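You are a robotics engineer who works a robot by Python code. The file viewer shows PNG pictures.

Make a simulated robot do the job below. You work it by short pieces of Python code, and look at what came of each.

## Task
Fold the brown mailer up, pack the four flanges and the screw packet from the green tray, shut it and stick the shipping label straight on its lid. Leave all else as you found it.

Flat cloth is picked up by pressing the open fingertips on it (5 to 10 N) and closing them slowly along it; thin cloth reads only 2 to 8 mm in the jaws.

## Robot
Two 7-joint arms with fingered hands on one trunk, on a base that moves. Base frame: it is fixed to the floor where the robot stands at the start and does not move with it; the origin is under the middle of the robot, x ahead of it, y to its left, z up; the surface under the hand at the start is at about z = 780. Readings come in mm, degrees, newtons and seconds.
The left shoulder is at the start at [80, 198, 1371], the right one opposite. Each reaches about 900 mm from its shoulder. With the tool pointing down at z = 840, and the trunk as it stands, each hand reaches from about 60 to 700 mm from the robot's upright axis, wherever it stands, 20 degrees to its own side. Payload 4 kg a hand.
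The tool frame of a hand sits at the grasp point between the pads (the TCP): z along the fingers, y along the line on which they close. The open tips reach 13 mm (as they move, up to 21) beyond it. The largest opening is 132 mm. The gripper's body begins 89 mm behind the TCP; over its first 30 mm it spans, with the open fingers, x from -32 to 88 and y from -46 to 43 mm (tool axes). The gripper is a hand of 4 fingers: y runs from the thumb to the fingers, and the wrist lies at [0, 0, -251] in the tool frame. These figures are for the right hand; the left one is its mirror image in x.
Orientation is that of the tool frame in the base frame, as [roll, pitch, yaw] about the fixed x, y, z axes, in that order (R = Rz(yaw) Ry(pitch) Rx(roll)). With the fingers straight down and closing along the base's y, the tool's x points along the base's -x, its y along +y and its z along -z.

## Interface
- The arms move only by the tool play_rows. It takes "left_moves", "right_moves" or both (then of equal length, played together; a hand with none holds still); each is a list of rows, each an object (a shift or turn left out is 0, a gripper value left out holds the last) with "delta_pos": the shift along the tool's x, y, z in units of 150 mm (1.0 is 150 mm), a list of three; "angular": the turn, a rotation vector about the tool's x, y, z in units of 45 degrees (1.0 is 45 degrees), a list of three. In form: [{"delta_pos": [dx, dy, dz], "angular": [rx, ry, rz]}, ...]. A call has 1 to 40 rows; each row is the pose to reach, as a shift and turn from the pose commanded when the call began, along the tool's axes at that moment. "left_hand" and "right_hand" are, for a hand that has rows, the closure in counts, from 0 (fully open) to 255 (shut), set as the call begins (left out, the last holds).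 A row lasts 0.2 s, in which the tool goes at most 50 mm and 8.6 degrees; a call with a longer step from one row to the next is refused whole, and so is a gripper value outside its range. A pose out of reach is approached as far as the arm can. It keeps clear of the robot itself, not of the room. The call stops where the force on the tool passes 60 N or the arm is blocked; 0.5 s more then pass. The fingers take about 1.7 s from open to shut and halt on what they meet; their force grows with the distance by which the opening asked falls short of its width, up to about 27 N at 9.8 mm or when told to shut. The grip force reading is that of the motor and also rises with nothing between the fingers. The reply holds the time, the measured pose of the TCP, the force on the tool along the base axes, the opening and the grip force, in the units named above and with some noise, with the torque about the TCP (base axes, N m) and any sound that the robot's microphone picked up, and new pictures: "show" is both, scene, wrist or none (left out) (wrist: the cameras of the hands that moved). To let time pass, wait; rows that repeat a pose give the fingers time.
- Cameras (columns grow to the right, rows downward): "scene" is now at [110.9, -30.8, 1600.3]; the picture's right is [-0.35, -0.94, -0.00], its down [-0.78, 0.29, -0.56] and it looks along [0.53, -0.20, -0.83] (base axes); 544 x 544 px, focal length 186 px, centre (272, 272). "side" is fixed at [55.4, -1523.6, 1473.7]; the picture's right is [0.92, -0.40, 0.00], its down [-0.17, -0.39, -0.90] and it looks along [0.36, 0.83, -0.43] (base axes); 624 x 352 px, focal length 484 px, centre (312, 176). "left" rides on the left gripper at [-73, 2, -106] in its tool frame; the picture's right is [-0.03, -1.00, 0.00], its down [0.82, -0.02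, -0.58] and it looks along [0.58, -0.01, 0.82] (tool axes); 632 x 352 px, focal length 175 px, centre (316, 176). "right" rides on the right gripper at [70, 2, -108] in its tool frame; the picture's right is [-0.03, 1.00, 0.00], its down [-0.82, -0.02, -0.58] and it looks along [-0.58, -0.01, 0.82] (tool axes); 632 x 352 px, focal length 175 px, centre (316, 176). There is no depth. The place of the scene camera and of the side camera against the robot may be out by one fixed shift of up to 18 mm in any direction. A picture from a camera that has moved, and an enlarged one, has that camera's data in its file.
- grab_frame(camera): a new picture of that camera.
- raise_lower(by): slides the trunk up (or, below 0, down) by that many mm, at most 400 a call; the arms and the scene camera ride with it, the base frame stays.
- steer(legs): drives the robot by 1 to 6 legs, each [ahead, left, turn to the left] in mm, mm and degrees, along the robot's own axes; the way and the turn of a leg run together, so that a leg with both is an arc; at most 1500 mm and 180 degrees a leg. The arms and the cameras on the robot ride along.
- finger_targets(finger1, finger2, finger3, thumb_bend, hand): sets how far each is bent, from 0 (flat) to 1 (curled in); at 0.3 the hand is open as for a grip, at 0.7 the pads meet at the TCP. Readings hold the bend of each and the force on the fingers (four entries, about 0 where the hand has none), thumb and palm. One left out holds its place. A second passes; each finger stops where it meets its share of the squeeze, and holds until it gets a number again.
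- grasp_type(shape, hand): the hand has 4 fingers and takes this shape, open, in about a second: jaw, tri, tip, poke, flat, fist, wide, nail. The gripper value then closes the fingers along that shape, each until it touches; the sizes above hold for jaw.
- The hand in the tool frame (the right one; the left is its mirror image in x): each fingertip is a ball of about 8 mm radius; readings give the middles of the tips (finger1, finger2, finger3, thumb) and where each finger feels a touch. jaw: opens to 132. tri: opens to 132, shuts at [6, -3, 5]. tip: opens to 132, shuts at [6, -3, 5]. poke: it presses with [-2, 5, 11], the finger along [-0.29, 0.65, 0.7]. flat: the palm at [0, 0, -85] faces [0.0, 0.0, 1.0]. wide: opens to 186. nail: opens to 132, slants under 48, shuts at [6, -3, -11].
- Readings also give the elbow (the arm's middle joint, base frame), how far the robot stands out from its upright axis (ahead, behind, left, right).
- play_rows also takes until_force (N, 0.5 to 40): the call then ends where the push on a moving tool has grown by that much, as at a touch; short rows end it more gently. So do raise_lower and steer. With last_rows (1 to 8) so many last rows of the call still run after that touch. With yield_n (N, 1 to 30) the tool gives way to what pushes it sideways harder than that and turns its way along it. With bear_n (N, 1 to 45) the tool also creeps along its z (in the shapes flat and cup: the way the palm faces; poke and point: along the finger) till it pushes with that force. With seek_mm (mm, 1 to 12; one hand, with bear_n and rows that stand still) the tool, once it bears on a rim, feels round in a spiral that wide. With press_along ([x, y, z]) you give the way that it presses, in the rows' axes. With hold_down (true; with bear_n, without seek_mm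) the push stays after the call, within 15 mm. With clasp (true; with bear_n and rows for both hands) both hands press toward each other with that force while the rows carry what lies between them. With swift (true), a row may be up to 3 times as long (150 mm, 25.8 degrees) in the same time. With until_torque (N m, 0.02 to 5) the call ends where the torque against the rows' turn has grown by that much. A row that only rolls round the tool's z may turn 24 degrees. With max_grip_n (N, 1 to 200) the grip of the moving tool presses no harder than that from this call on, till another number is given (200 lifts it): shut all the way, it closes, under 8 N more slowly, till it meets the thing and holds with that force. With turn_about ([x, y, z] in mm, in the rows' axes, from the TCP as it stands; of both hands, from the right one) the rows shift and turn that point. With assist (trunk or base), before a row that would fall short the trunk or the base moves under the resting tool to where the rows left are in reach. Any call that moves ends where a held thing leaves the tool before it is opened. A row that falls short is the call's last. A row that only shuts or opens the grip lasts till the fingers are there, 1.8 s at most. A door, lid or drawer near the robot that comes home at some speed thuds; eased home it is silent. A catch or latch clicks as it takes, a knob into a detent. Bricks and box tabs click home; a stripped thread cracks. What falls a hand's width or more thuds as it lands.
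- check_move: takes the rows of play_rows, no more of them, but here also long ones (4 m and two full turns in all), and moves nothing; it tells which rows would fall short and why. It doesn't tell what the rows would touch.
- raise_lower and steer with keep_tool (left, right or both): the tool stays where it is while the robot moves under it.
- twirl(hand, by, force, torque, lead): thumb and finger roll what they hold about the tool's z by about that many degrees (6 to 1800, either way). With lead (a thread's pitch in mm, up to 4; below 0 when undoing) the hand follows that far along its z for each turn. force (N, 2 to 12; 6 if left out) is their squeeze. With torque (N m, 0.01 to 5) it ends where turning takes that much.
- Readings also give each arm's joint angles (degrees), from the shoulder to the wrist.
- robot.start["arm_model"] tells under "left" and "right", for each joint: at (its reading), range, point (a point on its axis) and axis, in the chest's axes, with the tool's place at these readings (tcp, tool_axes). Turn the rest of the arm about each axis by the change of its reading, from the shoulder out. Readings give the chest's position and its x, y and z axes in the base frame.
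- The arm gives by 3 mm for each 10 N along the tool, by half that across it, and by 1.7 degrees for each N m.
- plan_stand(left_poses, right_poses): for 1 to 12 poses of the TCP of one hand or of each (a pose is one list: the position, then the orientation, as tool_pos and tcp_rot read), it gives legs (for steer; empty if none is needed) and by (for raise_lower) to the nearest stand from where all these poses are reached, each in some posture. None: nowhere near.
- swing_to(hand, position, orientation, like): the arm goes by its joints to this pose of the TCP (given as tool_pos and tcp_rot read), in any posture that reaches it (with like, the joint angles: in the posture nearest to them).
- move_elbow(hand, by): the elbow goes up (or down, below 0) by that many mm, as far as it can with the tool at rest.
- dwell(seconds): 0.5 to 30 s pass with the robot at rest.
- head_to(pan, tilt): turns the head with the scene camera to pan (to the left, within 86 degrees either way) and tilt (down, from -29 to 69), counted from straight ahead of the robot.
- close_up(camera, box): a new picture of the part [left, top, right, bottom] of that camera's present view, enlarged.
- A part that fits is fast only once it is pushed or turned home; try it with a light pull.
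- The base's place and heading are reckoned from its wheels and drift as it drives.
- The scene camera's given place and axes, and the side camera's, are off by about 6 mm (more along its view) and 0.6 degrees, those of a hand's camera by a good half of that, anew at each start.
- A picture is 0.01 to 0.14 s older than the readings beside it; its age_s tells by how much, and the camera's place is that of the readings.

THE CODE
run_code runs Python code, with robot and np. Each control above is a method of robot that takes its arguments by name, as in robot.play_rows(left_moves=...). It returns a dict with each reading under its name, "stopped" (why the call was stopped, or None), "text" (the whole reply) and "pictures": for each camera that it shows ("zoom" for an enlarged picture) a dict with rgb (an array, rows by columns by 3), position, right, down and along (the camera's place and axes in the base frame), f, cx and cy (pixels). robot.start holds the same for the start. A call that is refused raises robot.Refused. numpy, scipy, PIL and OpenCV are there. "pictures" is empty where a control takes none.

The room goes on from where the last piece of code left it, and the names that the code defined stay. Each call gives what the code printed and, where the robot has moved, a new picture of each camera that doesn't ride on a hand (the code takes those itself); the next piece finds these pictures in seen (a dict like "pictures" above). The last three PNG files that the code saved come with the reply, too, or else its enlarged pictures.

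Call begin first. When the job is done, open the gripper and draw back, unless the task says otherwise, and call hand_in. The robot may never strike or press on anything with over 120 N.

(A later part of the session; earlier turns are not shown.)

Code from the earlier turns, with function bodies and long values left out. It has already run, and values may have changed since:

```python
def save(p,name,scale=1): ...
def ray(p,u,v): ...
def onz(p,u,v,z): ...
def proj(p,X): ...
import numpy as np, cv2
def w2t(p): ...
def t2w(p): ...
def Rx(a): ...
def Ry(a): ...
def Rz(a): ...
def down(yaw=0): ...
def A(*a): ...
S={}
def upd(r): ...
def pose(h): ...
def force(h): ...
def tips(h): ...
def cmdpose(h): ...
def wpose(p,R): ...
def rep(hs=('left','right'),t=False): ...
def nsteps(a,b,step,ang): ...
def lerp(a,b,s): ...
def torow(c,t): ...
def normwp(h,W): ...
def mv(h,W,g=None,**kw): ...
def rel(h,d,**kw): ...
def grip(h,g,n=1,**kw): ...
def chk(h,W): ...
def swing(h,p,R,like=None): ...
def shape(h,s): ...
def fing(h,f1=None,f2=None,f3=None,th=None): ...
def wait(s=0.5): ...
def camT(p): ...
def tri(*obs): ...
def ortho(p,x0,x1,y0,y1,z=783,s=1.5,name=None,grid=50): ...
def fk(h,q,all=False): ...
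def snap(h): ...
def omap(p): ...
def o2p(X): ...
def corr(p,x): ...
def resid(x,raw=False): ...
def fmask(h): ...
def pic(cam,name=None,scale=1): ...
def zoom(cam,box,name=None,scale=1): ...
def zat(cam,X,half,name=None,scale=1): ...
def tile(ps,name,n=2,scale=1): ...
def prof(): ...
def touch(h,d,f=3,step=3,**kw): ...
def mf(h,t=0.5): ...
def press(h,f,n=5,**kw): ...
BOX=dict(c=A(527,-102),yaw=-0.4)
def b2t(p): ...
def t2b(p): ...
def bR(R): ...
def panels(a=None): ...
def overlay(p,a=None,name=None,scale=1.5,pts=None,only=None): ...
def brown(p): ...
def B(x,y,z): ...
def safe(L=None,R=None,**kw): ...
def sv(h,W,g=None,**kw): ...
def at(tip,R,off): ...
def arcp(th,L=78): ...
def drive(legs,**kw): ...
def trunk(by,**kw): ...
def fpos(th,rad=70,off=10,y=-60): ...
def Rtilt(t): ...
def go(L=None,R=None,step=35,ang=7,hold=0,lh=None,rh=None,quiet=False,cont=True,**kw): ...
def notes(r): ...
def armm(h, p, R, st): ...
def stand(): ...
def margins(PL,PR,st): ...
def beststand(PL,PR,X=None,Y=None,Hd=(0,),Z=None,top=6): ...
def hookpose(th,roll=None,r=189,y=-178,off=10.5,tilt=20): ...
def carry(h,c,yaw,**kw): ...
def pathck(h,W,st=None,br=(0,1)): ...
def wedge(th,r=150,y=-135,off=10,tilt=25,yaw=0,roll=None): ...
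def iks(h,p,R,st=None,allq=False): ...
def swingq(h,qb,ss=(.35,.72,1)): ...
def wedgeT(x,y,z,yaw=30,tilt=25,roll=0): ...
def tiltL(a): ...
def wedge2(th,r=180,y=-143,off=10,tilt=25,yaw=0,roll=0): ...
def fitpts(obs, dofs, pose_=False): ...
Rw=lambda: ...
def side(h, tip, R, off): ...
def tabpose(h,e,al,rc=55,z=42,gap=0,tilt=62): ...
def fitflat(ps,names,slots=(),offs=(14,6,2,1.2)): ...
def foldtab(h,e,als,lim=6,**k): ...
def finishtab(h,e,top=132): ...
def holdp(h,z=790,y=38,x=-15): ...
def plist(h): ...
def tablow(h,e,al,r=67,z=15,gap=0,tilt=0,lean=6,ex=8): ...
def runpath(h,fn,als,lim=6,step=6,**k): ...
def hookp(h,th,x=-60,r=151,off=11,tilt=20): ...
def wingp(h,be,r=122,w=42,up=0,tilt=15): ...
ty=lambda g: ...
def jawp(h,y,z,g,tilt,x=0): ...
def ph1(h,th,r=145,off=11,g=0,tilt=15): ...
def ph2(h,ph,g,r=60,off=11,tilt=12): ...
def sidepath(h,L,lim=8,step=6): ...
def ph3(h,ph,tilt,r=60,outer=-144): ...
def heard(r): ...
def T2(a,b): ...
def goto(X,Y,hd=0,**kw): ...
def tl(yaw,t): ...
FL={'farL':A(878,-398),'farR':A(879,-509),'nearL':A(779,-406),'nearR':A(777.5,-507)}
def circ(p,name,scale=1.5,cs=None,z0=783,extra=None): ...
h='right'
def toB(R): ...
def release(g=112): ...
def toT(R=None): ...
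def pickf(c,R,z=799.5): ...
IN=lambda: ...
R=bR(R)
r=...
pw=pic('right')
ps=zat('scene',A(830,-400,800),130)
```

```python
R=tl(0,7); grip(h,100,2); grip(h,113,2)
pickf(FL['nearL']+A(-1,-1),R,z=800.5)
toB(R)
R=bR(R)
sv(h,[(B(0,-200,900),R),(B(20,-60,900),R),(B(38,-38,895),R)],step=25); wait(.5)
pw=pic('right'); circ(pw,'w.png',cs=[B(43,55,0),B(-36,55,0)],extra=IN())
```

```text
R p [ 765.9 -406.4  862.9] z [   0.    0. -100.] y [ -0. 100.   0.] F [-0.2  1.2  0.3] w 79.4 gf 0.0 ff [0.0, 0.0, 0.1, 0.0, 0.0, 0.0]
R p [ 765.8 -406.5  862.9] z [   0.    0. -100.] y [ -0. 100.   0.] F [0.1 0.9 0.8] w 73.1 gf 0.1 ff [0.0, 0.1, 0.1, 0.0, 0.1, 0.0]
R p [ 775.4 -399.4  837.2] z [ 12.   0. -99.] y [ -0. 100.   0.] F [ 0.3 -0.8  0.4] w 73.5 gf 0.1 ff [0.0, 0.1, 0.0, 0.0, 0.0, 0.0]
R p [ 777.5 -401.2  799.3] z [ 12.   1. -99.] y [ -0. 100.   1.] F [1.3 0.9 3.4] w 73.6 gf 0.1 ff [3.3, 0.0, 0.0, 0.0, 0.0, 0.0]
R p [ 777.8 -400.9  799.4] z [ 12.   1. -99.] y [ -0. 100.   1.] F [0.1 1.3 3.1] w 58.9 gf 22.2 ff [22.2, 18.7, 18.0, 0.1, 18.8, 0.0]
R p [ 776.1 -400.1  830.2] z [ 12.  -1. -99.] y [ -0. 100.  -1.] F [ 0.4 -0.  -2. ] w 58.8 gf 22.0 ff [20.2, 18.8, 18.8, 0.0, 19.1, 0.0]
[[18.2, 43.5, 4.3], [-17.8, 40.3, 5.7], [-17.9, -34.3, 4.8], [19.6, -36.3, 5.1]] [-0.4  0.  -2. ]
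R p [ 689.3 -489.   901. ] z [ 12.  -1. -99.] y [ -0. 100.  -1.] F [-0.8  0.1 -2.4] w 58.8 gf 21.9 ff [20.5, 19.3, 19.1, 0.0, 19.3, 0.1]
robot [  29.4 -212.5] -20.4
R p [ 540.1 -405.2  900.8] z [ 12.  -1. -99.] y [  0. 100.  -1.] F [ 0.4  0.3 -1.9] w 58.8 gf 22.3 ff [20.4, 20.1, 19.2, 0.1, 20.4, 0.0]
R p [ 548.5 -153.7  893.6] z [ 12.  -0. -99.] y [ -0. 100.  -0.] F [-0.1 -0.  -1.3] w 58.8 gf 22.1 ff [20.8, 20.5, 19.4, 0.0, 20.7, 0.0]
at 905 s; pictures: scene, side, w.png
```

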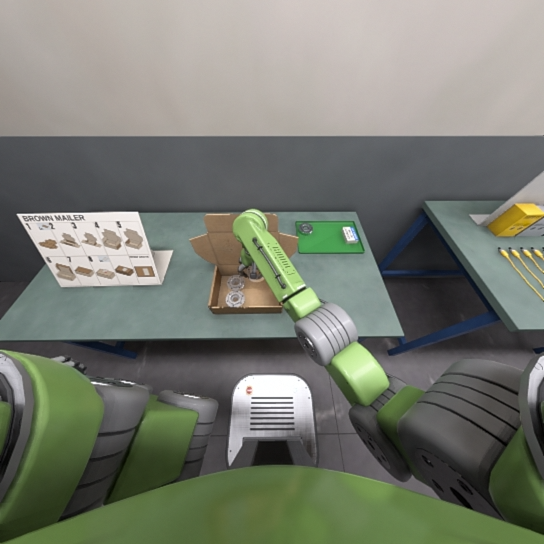

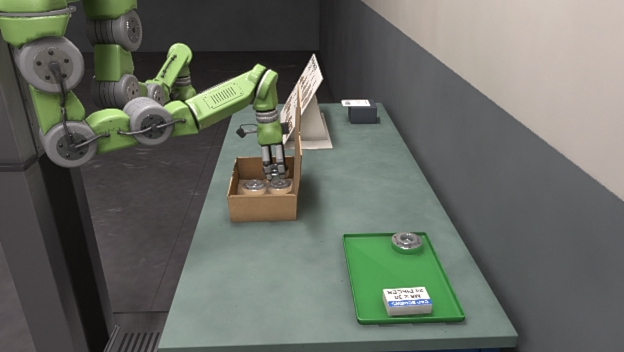

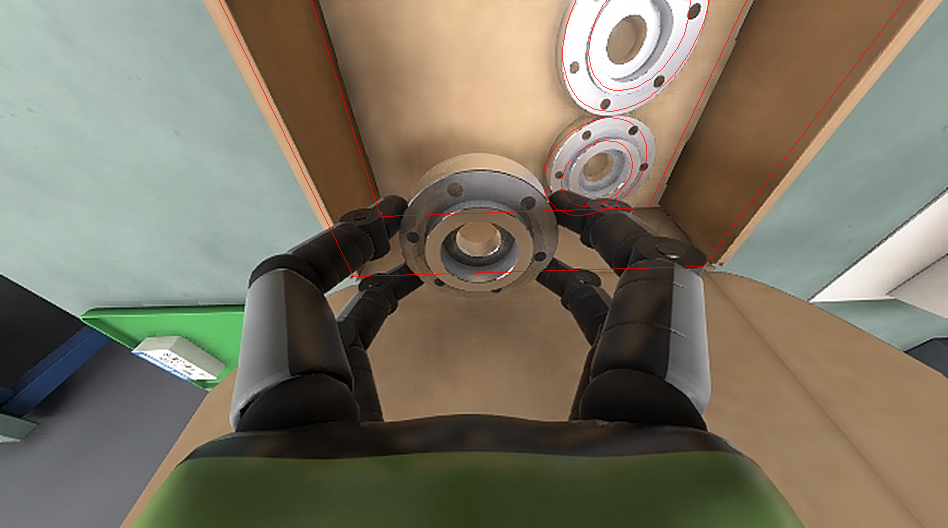

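```python
BOX['c']=BOX['c']+A(-2,4.5)
circ(pw,'w.png',cs=[B(43,55,0),B(-36,55,0)],extra=IN())
r=sv(h,[(B(42,-40,830),R)],step=6,until_force=4)
if not r['stopped']: r=sv(h,[(B(44,-40,802),R)],step=3,until_force=3)
print(t2b(pose(h)[0]))
if not r['stopped']:
    r=sv(h,[(B(44,-17,802),R)],step=2,until_force=5)
    print(t2b(pose(h)[0]),S['right_finger forces'])
pw=pic('right'); circ(pw,'w2.png',cs=[B(43,70,0),B(-36,55,0)],extra=IN())
```

```text
R p [ 550.2 -152.4  829.1] z [ 12.   0. -99.] y [ -0. 100.   0.] F [-0.4 -0.1 -1.6] w 58.7 gf 21.9 ff [21.0, 20.6, 19.7, 0.0, 20.7, 0.0]
R p [ 553.1 -151.3  801.4] z [ 12.  -0. -99.] y [ -0. 100.  -0.] F [-0.5 -0.3 -1.4] w 58.7 gf 22.2 ff [21.1, 22.0, 20.3, 0.0, 21.3, 0.1]
[ 45.2 -38.7 801.4]
R p [ 551.3 -128.1  801. ] z [ 12.   0. -99.] y [ -1. 100.   0.] F [-0.8 -0.2 -1.4] w 58.7 gf 22.1 ff [22.6, 22.0, 20.6, 0.0, 21.8, 0.1]
[ 43.5 -15.5 801. ] [22.6, 22.0, 20.6, 0.0, 21.8, 0.1]
at 914 s; pictures: scene, side, w.png, w2.png
```

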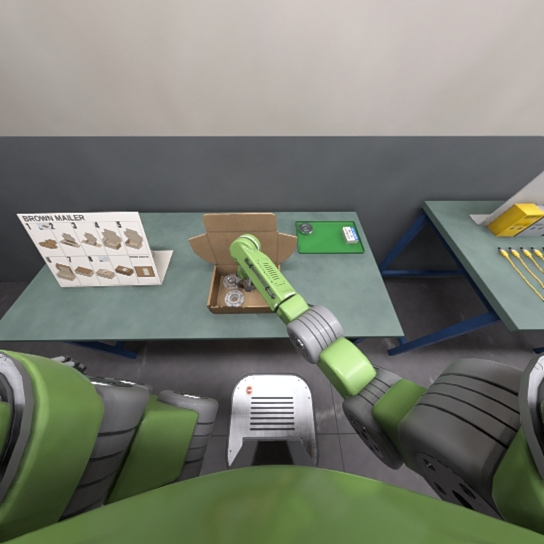

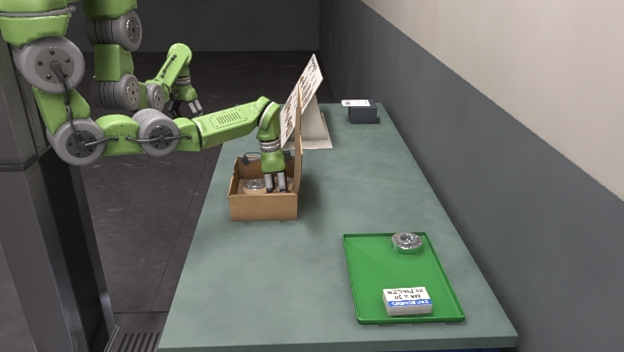

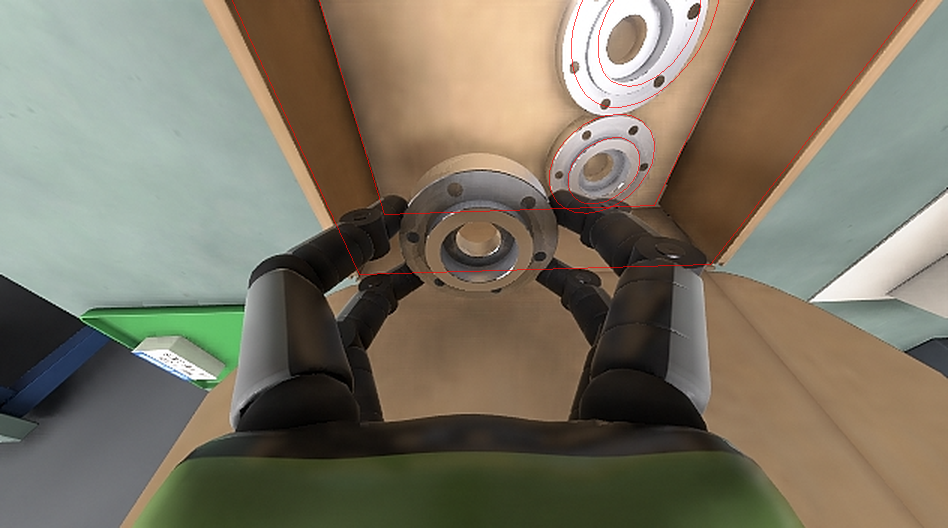

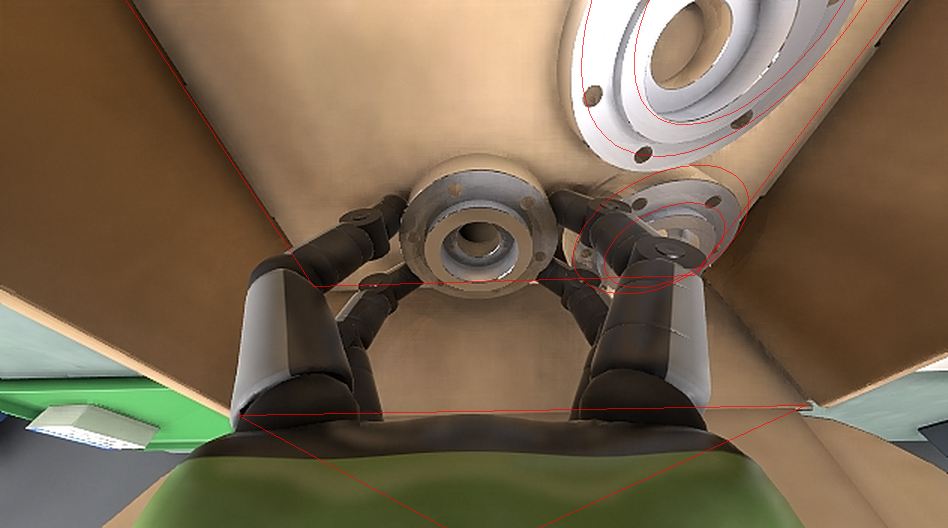

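```python
r=sv(h,[(B(44,-17,793),R)],step=2,until_force=3)
release(118)
pw=pic('right'); circ(pw,'w2.png',cs=[B(46,72,0),B(-36,53,0),B(43,-13,0)],extra=IN())
_,R0=cmdpose('right')
sv('right',[(B(0,-100,900),R0),(A(520,-400,900),down(0))],step=30)
s=stand(); drive([[0,float(-270-s[1]),float(-s[2])],[float(225-s[0]),0,0]]); rep('right')
pathck(h,[(A(*FL['farL'],z),down(y)) for z in (800,870) for y in (90,-90)],br=(1,))
```

```text
>> STOPPED: stopped in row 4 (right hand): the force on the tool changed by as much as was asked; the commanded pose now l
R p [ 552.4 -129.2  800.7] z [ 12.   0. -99.] y [ -1. 100.   0.] F [-0.1 -0.1 -0.5] w 58.7 gf 22.5 ff [22.5, 21.8, 20.2, 0.0, 22.3, 0.0]
R p [ 552.3 -128.7  801.2] z [ 12.   0. -99.] y [ -0. 100.   0.] F [ 0.  -0.9 -0.4] w 72.5 gf 0.0 ff [0.4, 0.6, 0.0, 0.0, 0.0, 0.1]
R p [ 552.4 -128.1  835.3] z [ 12.   0. -99.] y [ -0. 100.   0.] F [ 0.4 -0.2 -0.5] w 71.4 gf 0.1 ff [0.0, 0.1, 0.0, 0.0, 0.0, 0.0]
R p [ 544.6 -128.5  892.4] z [ 12.   0. -99.] y [ -0. 100.   0.] F [ 0.   0.5 -0.1] w 71.4 gf 0.0 ff [0.1, 0.1, 0.0, 0.0, 0.0, 0.0]
R p [ 521.  -400.7  899.9] z [ 12.   0. -99.] y [ -1. 100.   0.] F [-0.2 -0.5  0.5] w 71.4 gf 0.1 ff [0.0, 0.1, 0.0, 0.0, 0.1, 0.0]
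robot [ 224.9 -268.8] -20.1
R p [ 713.  -454.8  901.2] z [ 12.  -0. -99.] y [ -1. 100.  -0.] F [0.6 0.  0.9] w 71.4 gf 0.2 ff [0.1, 0.0, 0.0, 0.0, 0.0, 0.1]
[ 876. -391.  800.]   16 [  -4   37   31   20   41 -106 -143]
[ 876. -391.  800.]   14 [ -10   41   29   17   27 -106   44]
[ 876. -391.  870.]   20 [  -4   35   41   23   48 -121 -134]
[ 876. -391.  870.]   19 [ -10   38   35   25   36 -123   52]
at 926 s; pictures: scene, side, w2.png
```

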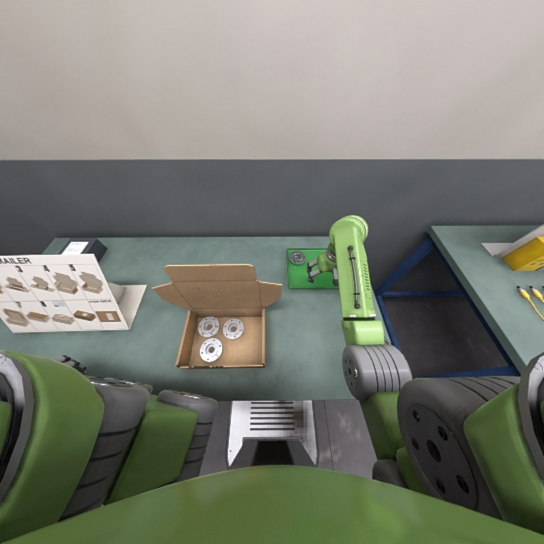

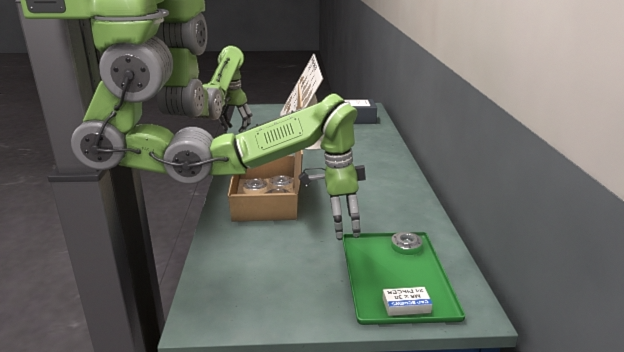

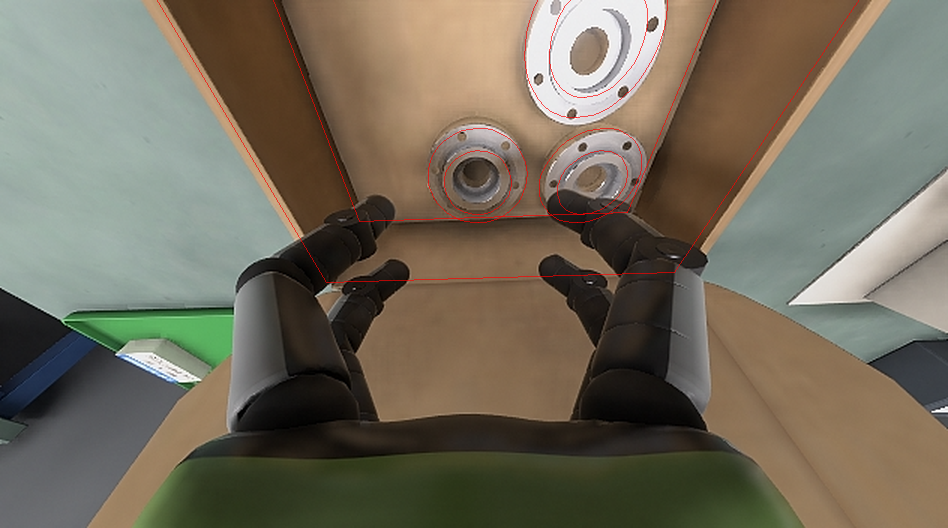

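```python
R=down(-90)
sv(h,[(A(790,-430,890),down(-45)),(A(*FL['farL'],862)+A(0,8,0),R)],g=108); wait(.5)
pw=zat('right',A(*FL['farL'],803),110); circ(pw,'w.png',cs=[FL['farL']])
ortho(pw,800,960,-470,-320,z=803,s=3.5,name='o1.png',grid=20)
```

```text
R p [ 876.3 -383.5  862.5] z [  0. -12. -99.] y [100.   0.   0.] F [-0.1 -0.5 -0.2] w 74.7 gf 0.1 ff [0.0, 0.0, 0.0, 0.0, 0.0, 0.1]
at 929 s; pictures: scene, side, w.png, o1.png
```

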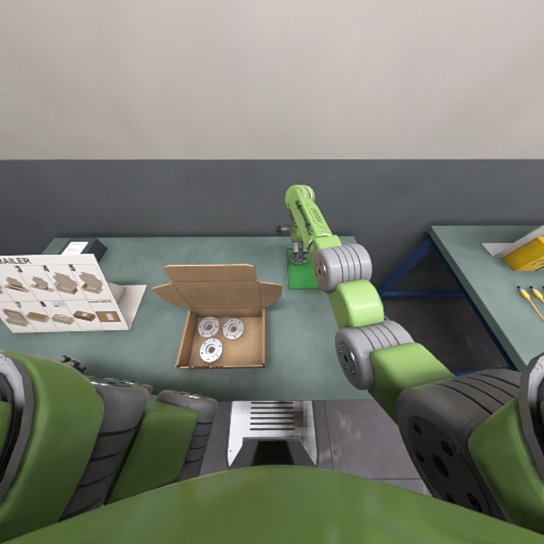

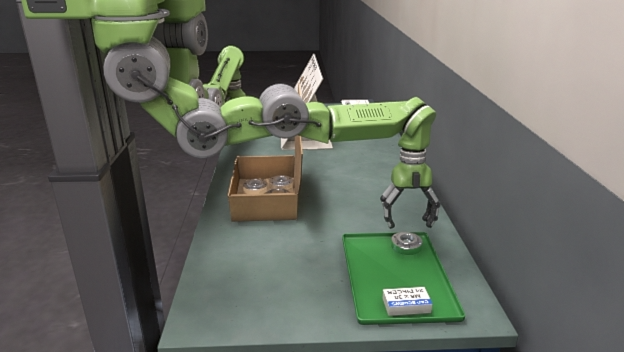

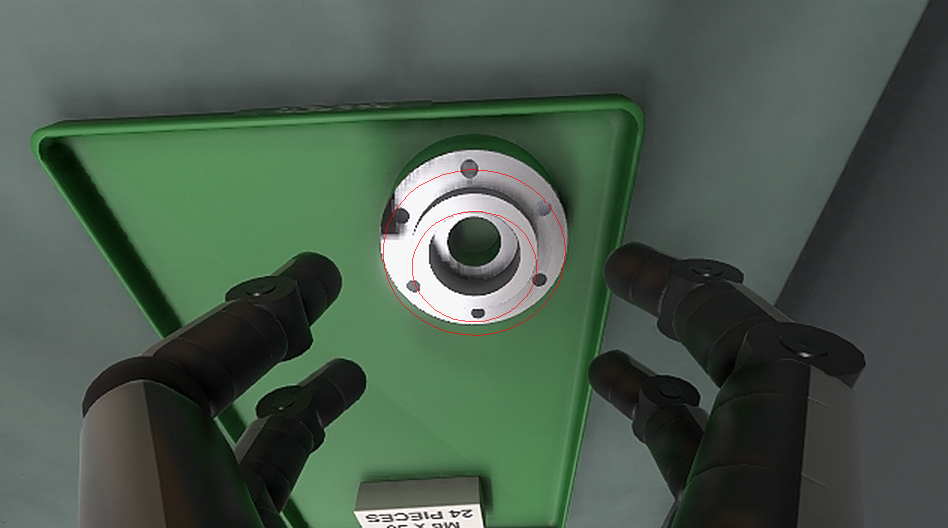

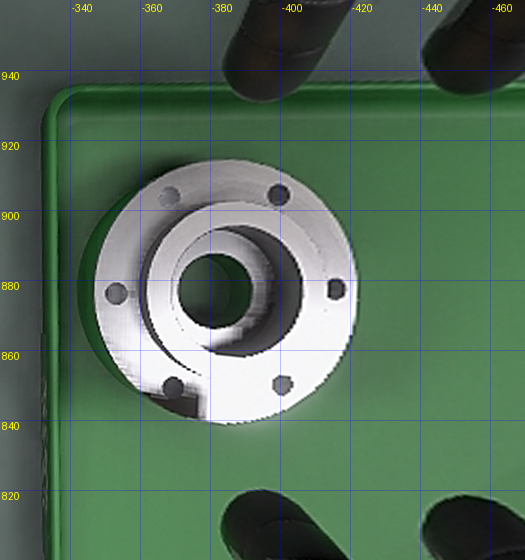

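```python
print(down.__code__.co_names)
R0=np.diag([-1.,1,-1]); print(down(0))
assert np.allclose(down(0),np.diag([-1,1,-1]))
FL['farL']=A(877,-384.5)
R=down(-90)
sv(h,[(A(*FL['farL'],850),R)],g=112)
pickf(FL['farL']+A(-1,0),R)
R=down(0)
sv(h,[(A(860,-400,870),down(-90)),(A(790,-440,890),down(-45)),(A(730,-460,900),R)],step=25)
s=stand(); drive([[float(30-s[0]),0,float(-s[2])],[0,float(-210-s[1]),0]]); rep('right')
R=bR(R)
sv(h,[(B(0,-200,900),R),(B(-20,-60,900),R),(B(-36,-38,895),R)],step=25); wait(.5)
pw=pic('right'); circ(pw,'w.png',cs=[B(46,72,0),B(-36,53,0),B(43,-13,0)],extra=IN())
```

```text
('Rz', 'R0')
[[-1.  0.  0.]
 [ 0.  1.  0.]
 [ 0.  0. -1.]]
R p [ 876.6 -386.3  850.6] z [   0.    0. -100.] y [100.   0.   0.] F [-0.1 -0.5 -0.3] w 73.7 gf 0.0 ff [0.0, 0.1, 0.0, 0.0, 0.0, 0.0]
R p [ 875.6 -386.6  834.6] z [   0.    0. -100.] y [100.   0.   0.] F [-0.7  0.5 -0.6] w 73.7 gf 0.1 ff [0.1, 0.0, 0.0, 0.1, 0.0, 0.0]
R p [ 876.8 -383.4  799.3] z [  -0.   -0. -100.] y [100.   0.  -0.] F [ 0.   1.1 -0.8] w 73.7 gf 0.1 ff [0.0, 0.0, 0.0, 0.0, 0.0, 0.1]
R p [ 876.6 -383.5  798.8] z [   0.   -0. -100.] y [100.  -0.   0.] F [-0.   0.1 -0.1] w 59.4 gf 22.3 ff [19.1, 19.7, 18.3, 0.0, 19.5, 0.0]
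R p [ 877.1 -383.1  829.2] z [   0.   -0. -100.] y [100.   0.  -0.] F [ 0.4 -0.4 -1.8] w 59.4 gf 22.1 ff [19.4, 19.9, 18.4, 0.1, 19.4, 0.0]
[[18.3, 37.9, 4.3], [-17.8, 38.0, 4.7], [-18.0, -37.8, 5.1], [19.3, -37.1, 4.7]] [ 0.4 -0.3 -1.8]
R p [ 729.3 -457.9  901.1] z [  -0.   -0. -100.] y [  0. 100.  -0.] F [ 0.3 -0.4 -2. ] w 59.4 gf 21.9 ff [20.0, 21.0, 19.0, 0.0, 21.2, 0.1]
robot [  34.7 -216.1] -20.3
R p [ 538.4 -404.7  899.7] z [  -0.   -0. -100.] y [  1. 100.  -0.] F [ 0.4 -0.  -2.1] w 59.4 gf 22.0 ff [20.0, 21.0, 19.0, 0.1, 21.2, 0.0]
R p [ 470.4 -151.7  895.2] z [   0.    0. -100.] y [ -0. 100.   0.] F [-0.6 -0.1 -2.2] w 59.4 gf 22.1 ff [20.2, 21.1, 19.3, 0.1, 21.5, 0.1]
at 947 s; pictures: scene, side, w.png
```

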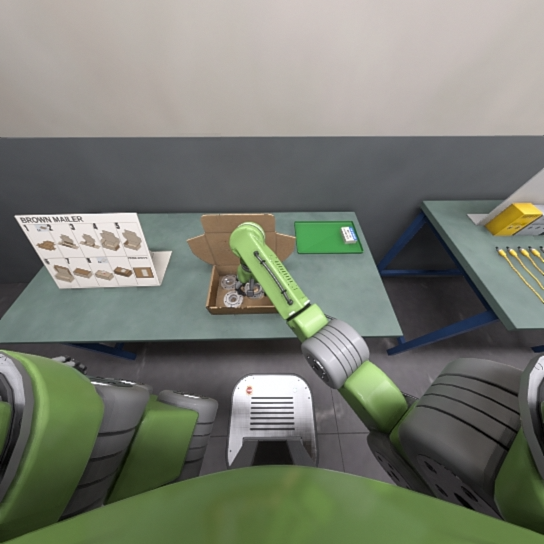

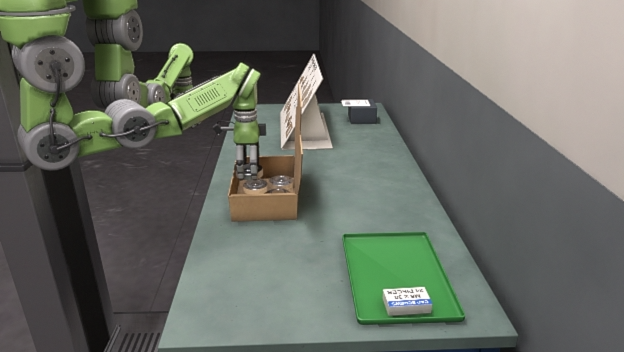

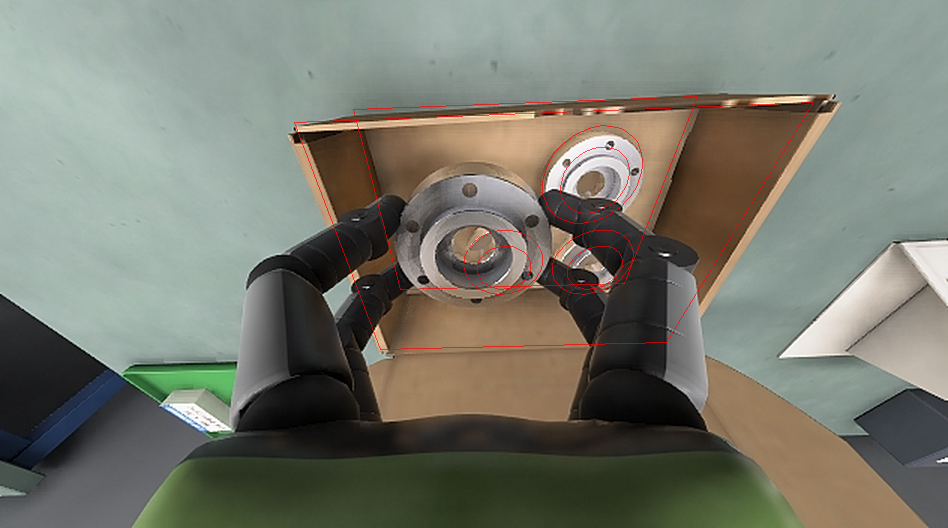

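```python
BOX['c']=BOX['c']+A(4.5,4.5)
circ(pw,'w.png',cs=[B(46,72,0),B(-36,53,0),B(43,-13,0)],extra=IN())
ps=zat('scene',B(0,0,820),170); circ(ps,'s.png',cs=[B(46,72,0),B(-36,53,0),B(43,-13,0)],extra=IN())
```

```text
at 947 s; pictures: w.png, s.png
```

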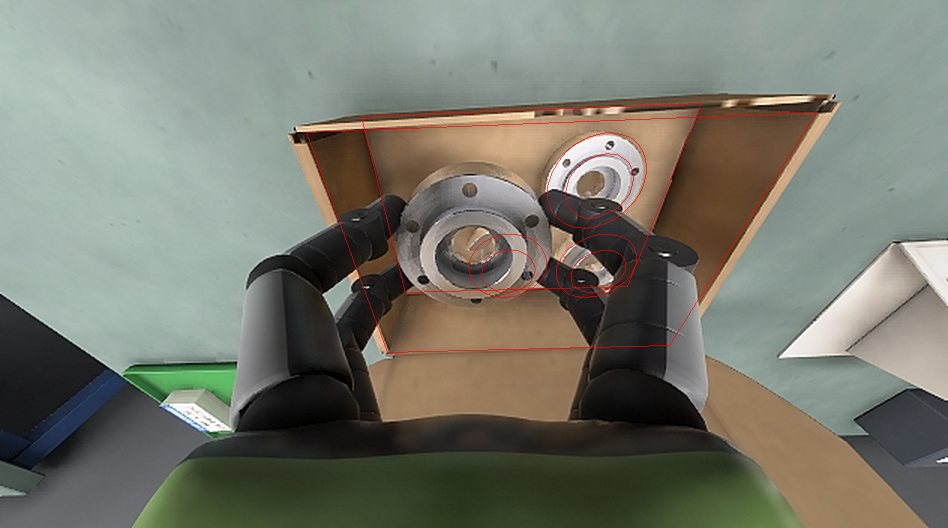

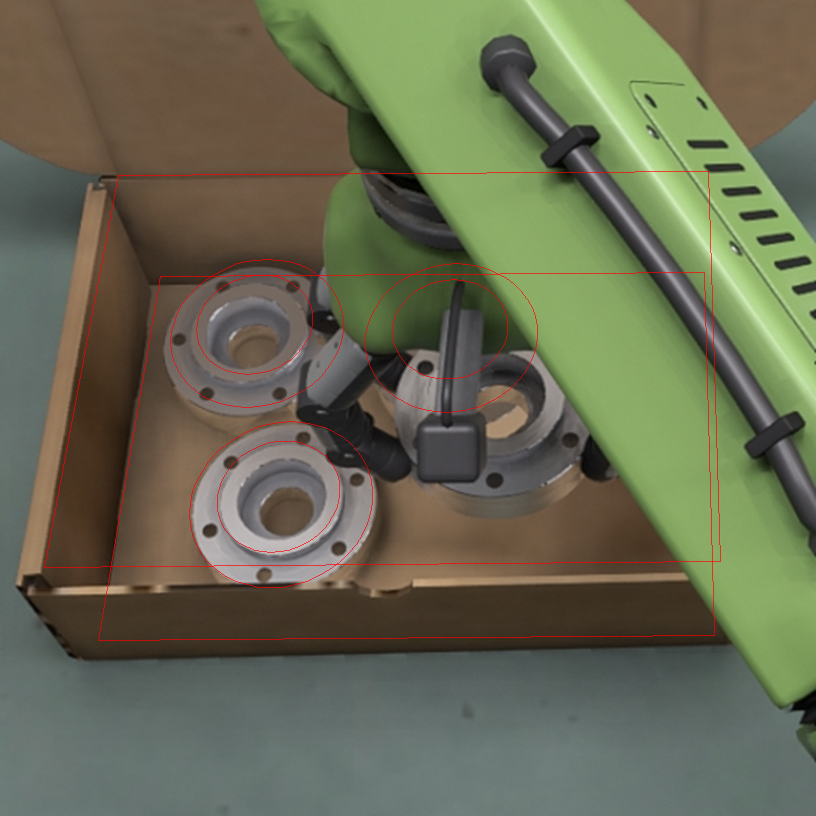

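```python
r=sv(h,[(B(-37,-39,830),R)],step=6,until_force=4)
if not r['stopped']: r=sv(h,[(B(-36,-39,801),R)],step=3,until_force=3)
print(t2b(pose(h)[0]))
if not r['stopped']:
    r=sv(h,[(B(-35,-15,801),R)],step=2,until_force=5)
    print(t2b(pose(h)[0]),S['right_finger forces'])
    r=sv(h,[(B(-35,-15,792),R)],step=2,until_force=3)
    release(120)
pw=pic('right'); circ(pw,'w2.png',cs=[B(46,72,0),B(-36,71,0),B(43,-13,0),B(-35,-14,0)],extra=IN())
```

```text
R p [ 474.6 -148.1  827.4] z [   0.    0. -100.] y [ -0. 100.   0.] F [-0.2 -0.4 -1.7] w 59.6 gf 22.0 ff [20.4, 21.2, 19.5, 0.1, 21.8, 0.0]
R p [ 477.7 -146.7  800.8] z [  -0.   -0. -100.] y [ -1. 100.  -0.] F [ 0.7  0.2 -1.5] w 59.3 gf 21.6 ff [20.9, 22.1, 20.7, 0.0, 22.2, 0.0]
[-34.7 -38.2 800.8]
R p [ 478.6 -122.1  800.6] z [  -0.   -0. -100.] y [ -1. 100.  -0.] F [ 0.3 -1.4 -1. ] w 59.3 gf 21.7 ff [21.6, 22.9, 21.0, 0.1, 22.2, 0.1]
[-33.7 -13.7 800.6] [21.6, 22.9, 21.0, 0.1, 22.2, 0.1]
  >> STOPPED: stopped in row 3 (right hand): the force on the tool changed by as much as was asked; the commanded pose now l
R p [ 479.1 -122.9  798.7] z [  -0.   -0. -100.] y [ -1. 100.  -0.] F [ 0.4 -0.3  0. ] w 59.3 gf 21.7 ff [21.2, 22.5, 20.9, 0.0, 22.1, 0.1]
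R p [ 480.2 -122.7  798.8] z [  -0.   -0. -100.] y [ -1. 100.  -0.] F [-0.1 -0.6  0.4] w 69.4 gf 0.1 ff [0.6, 0.0, 0.0, 0.0, 0.0, 0.0]
R p [ 476.2 -122.3  833.8] z [  -0.   -0. -100.] y [ -1. 100.  -0.] F [0.3 0.6 0.1] w 69.4 gf 0.0 ff [0.1, 0.1, 0.1, 0.0, 0.0, 0.0]
R p [ 472.2 -124.4  895.8] z [  -0.   -0. -100.] y [ -1. 100.  -0.] F [-0.4  0.1 -0.4] w 69.4 gf 0.2 ff [0.1, 0.1, 0.0, 0.0, 0.0, 0.1]
at 962 s; pictures: scene, side, w2.png
```

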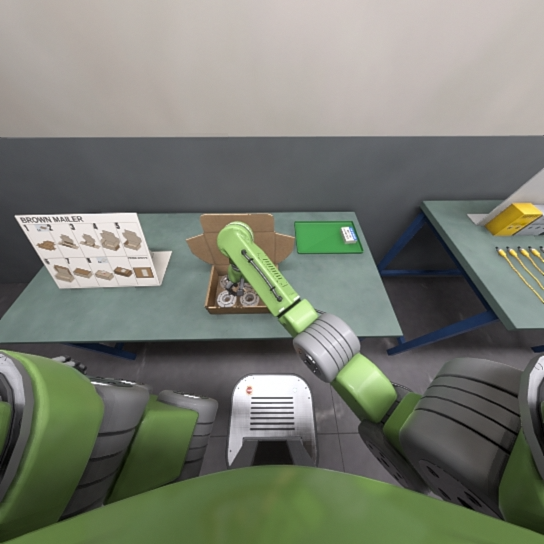

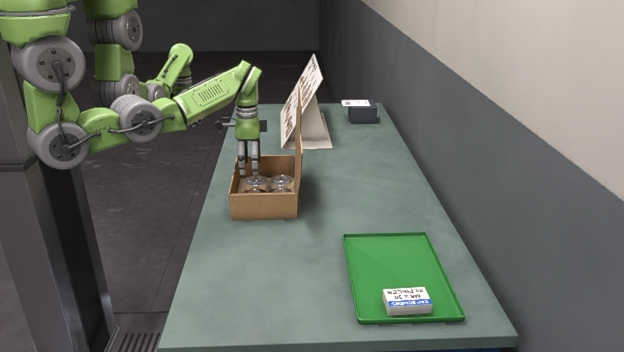

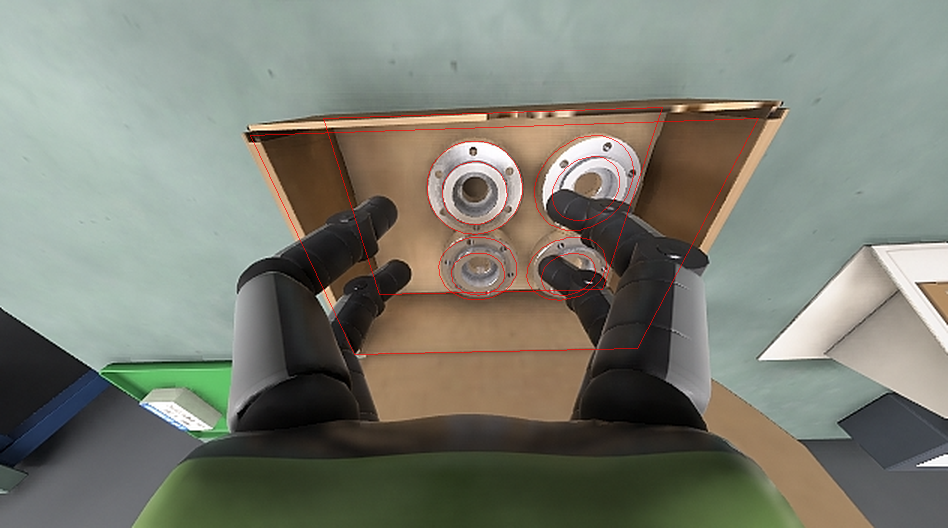

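```python
toT()
R=down(-87.5); PK=A(827.5,-600)
sv(h,[(A(750,-540,890),down(-45)),(A(*PK,865)+A(0,8,0),R)],g=45); wait(.5)
pw=pic('right','w.png',1.5)
ortho(pw,760,900,-680,-540,z=805,s=5,name='o1.png',grid=20)
```

```text
R p [ 520.8 -399.1  898. ] z [  -0.    0. -100.] y [ -1. 100.   0.] F [ 0.2 -0.7  1. ] w 69.4 gf 0.1 ff [0.1, 0.1, 0.0, 0.1, 0.1, 0.1]
robot [ 178.7 -298.4] -20.5
R p [ 668.8 -485.1  898.4] z [  -0.   -0. -100.] y [ -1. 100.  -0.] F [0.1 0.5 0.1] w 69.4 gf 0.1 ff [0.1, 0.0, 0.0, 0.0, 0.0, 0.0]
R p [ 824.5 -592.8  865.2] z [  -0.    0. -100.] y [100.   4.  -0.] F [-0.6 -0.4 -0.8] w 107.6 gf 0.1 ff [0.0, 0.0, 0.0, 0.0, 0.0, 0.0]
at 972 s; pictures: scene, side, w.png, o1.png
```

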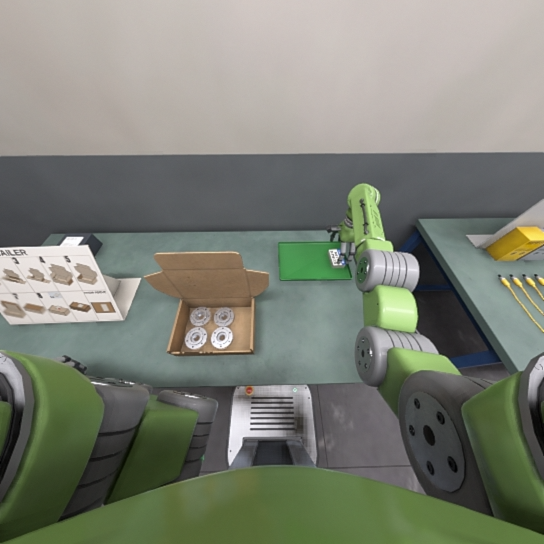

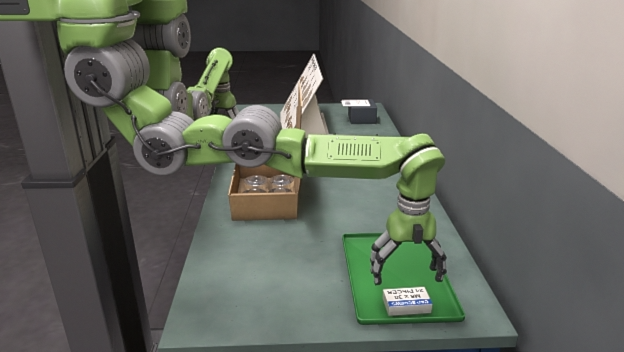

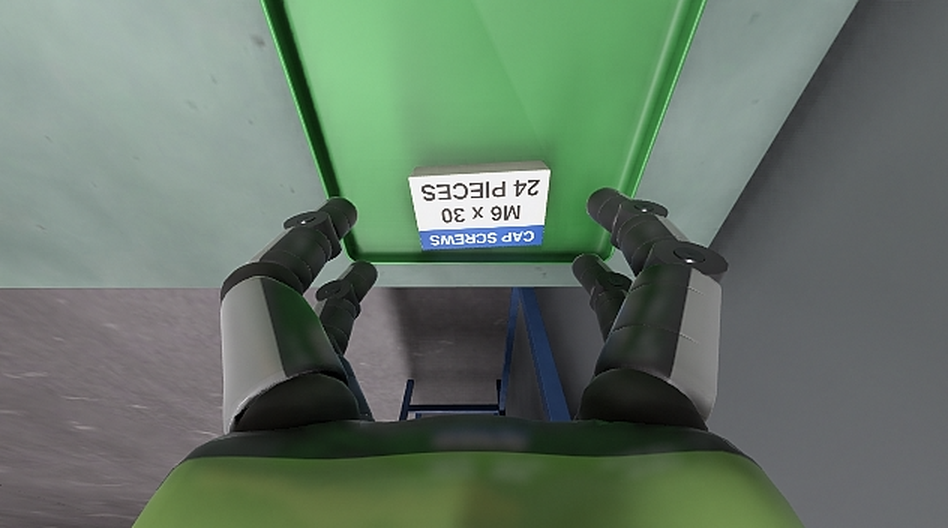

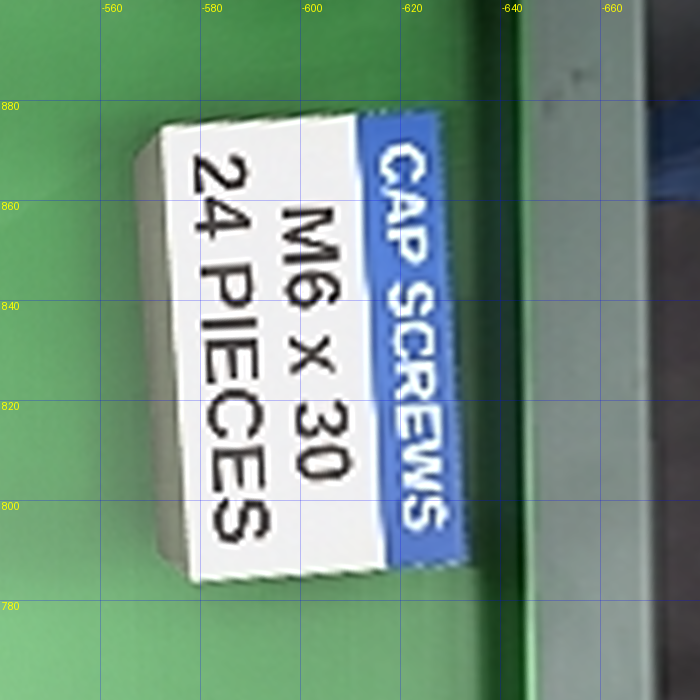

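```python
R=down(-86.3); PK=A(831,-603)
sv(h,[(A(*PK,835),R)],step=15)
r=sv(h,[(A(*PK,800),R)],step=5,until_force=6)
grip(h,255,4,max_grip_n=12)
r=sv(h,[(A(*PK,830),R)],step=8,hold=3); print(S['right_fingertips'],mf(h))
assert 78<S['right_grip_width']<95
R=down(-90)
toB(R)
R=bR(R)
sv(h,[(B(-5,-200,900),R),(B(0,-84,895),R)],step=25); wait(.5)
pw=pic('right'); circ(pw,'w.png',cs=[B(46,72,0),B(-36,73,0),B(43,-13,0),B(-35,-14,0)],extra=IN())
```

```text
R p [ 832.8 -603.2  834.5] z [   0.    0. -100.] y [100.   7.   0.] F [ 0.7 -0.2  0.3] w 107.6 gf 0.0 ff [0.1, 0.0, 0.1, 0.0, 0.1, 0.0]
R p [ 833.7 -604.2  799.1] z [   0.    0. -100.] y [100.   6.   0.] F [ 0.2  0.1 -0.3] w 107.6 gf 0.1 ff [0.0, 0.1, 0.0, 0.0, 0.0, 0.0]
R p [ 833.  -604.1  798.1] z [   0.    0. -100.] y [100.   6.   0.] F [-0.5  0.3  0. ] w 84.0 gf 12.4 ff [10.8, 9.6, 10.3, 0.0, 10.0, 0.1]
R p [ 832.4 -602.3  830.8] z [  -1.    0. -100.] y [100.   6.  -1.] F [-0.4  0.5 -2.9] w 84.0 gf 11.8 ff [10.8, 9.5, 10.4, 0.0, 9.9, 0.1]
[[18.1, 48.8, 4.9], [-18.9, 49.2, 4.6], [-18.2, -52.0, 4.2], [17.6, -51.3, 5.7]] [ 0.2 -0.  -2.4]
R p [ 689.9 -489.1  897.2] z [   0.   -0. -100.] y [100.   0.   0.] F [-0.6 -0.  -2.3] w 83.9 gf 12.2 ff [10.8, 9.6, 10.4, 0.0, 9.9, 0.1]
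robot [  28.7 -211.5] -20.6
R p [ 536.5 -400.6  897.7] z [   0.   -1. -100.] y [100.   0.   0.] F [ 0.6 -0.2 -1.2] w 83.9 gf 12.1 ff [10.8, 9.5, 10.4, 0.0, 9.9, 0.1]
R p [ 512.9 -190.8  894.7] z [   0.   -0. -100.] y [100.   0.   0.] F [-0.8  0.4 -1.9] w 83.9 gf 12.1 ff [10.8, 9.4, 10.1, 0.0, 9.8, 0.1]
at 988 s; pictures: scene, side, w.png
```

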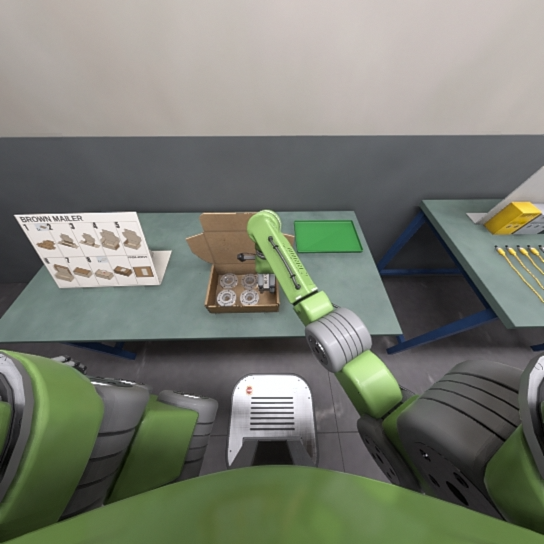

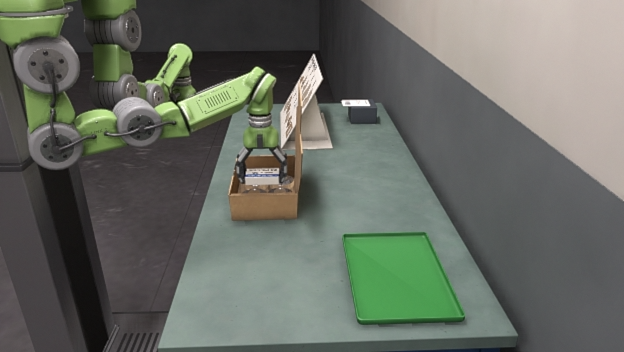

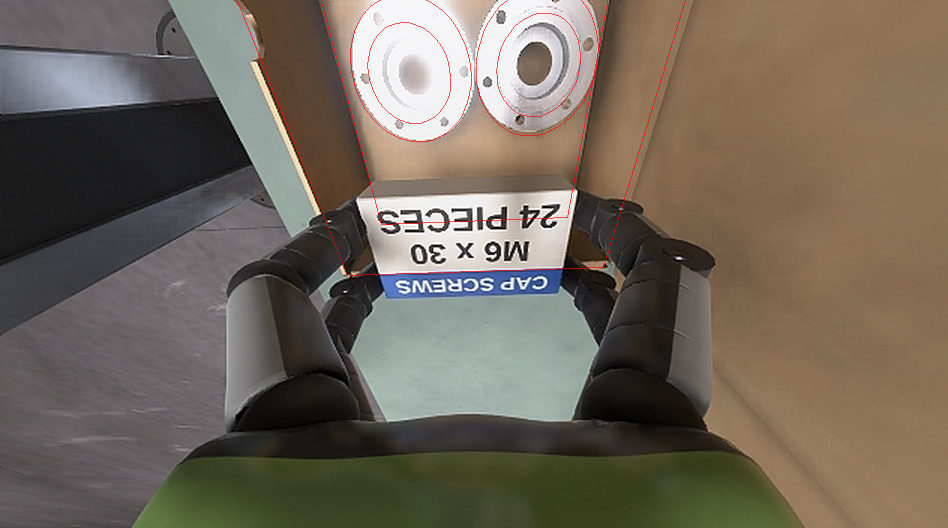

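```python
r=sv(h,[(B(1,-85,835),R)],step=6,until_force=4)
if not r['stopped']: r=sv(h,[(B(1,-85,792),R)],step=3,until_force=3)
print(t2b(pose(h)[0]))
if pose(h)[0][2]<802:
    p,R=cmdpose(h); grip(h,68,4,max_grip_n=200)
    sv(h,[(p+A(0,0,35),R)],step=7); sv(h,[(A(p[0],p[1],895),R)],step=20)
    pw=pic('right','w.png',1.5)
    sv(h,[(A(500,-300,900),down(-45)),(A(480,-420,900),down(0))],step=25)
ps=zat('scene',B(0,0,860),230); overlay(ps,name='ov.png',scale=1.5,only=['base','F','B','lid','WL','WR','tuck','L2','R2'])
```

```text
R p [ 515.2 -193.1  836.1] z [  -0.    0. -100.] y [100.   0.  -0.] F [ 0.4  0.8 -1.9] w 83.9 gf 12.1 ff [10.7, 9.4, 10.3, 0.1, 9.8, 0.1]
  >> STOPPED: stopped in row 15 (right hand): the force on the tool changed by as much as was asked; the commanded pose now 
R p [ 512.  -192.6  798.3] z [   0.    0. -100.] y [100.   1.   0.] F [-0.2  0.2 -0.1] w 83.8 gf 12.0 ff [10.7, 9.6, 10.6, 0.0, 10.2, 0.1]
[ -0.7 -84.3 798.3]
R p [ 512.6 -192.2  798.4] z [   0.    0. -100.] y [100.   0.   0.] F [ 0.4 -0.1 -0.8] w 96.5 gf 0.1 ff [0.0, 0.1, 0.0, 0.0, 0.0, 0.0]
R p [ 512.1 -191.9  833.4] z [   0.    0. -100.] y [100.   1.   0.] F [0.4 0.  0.6] w 96.5 gf 0.1 ff [0.1, 0.0, 0.0, 0.1, 0.0, 0.0]
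R p [ 511.7 -193.8  896. ] z [   0.    0. -100.] y [100.   1.   0.] F [0.7 0.9 0. ] w 96.5 gf 0.0 ff [0.1, 0.0, 0.0, 0.0, 0.0, 0.1]
R p [ 481.4 -421.4  898.4] z [  -0.    0. -100.] y [ -0. 100.   0.] F [-0.1  0.4 -0.2] w 96.5 gf 0.1 ff [0.0, 0.0, 0.1, 0.1, 0.0, 0.1]
at 1002 s; pictures: scene, side, w.png, ov.png
```

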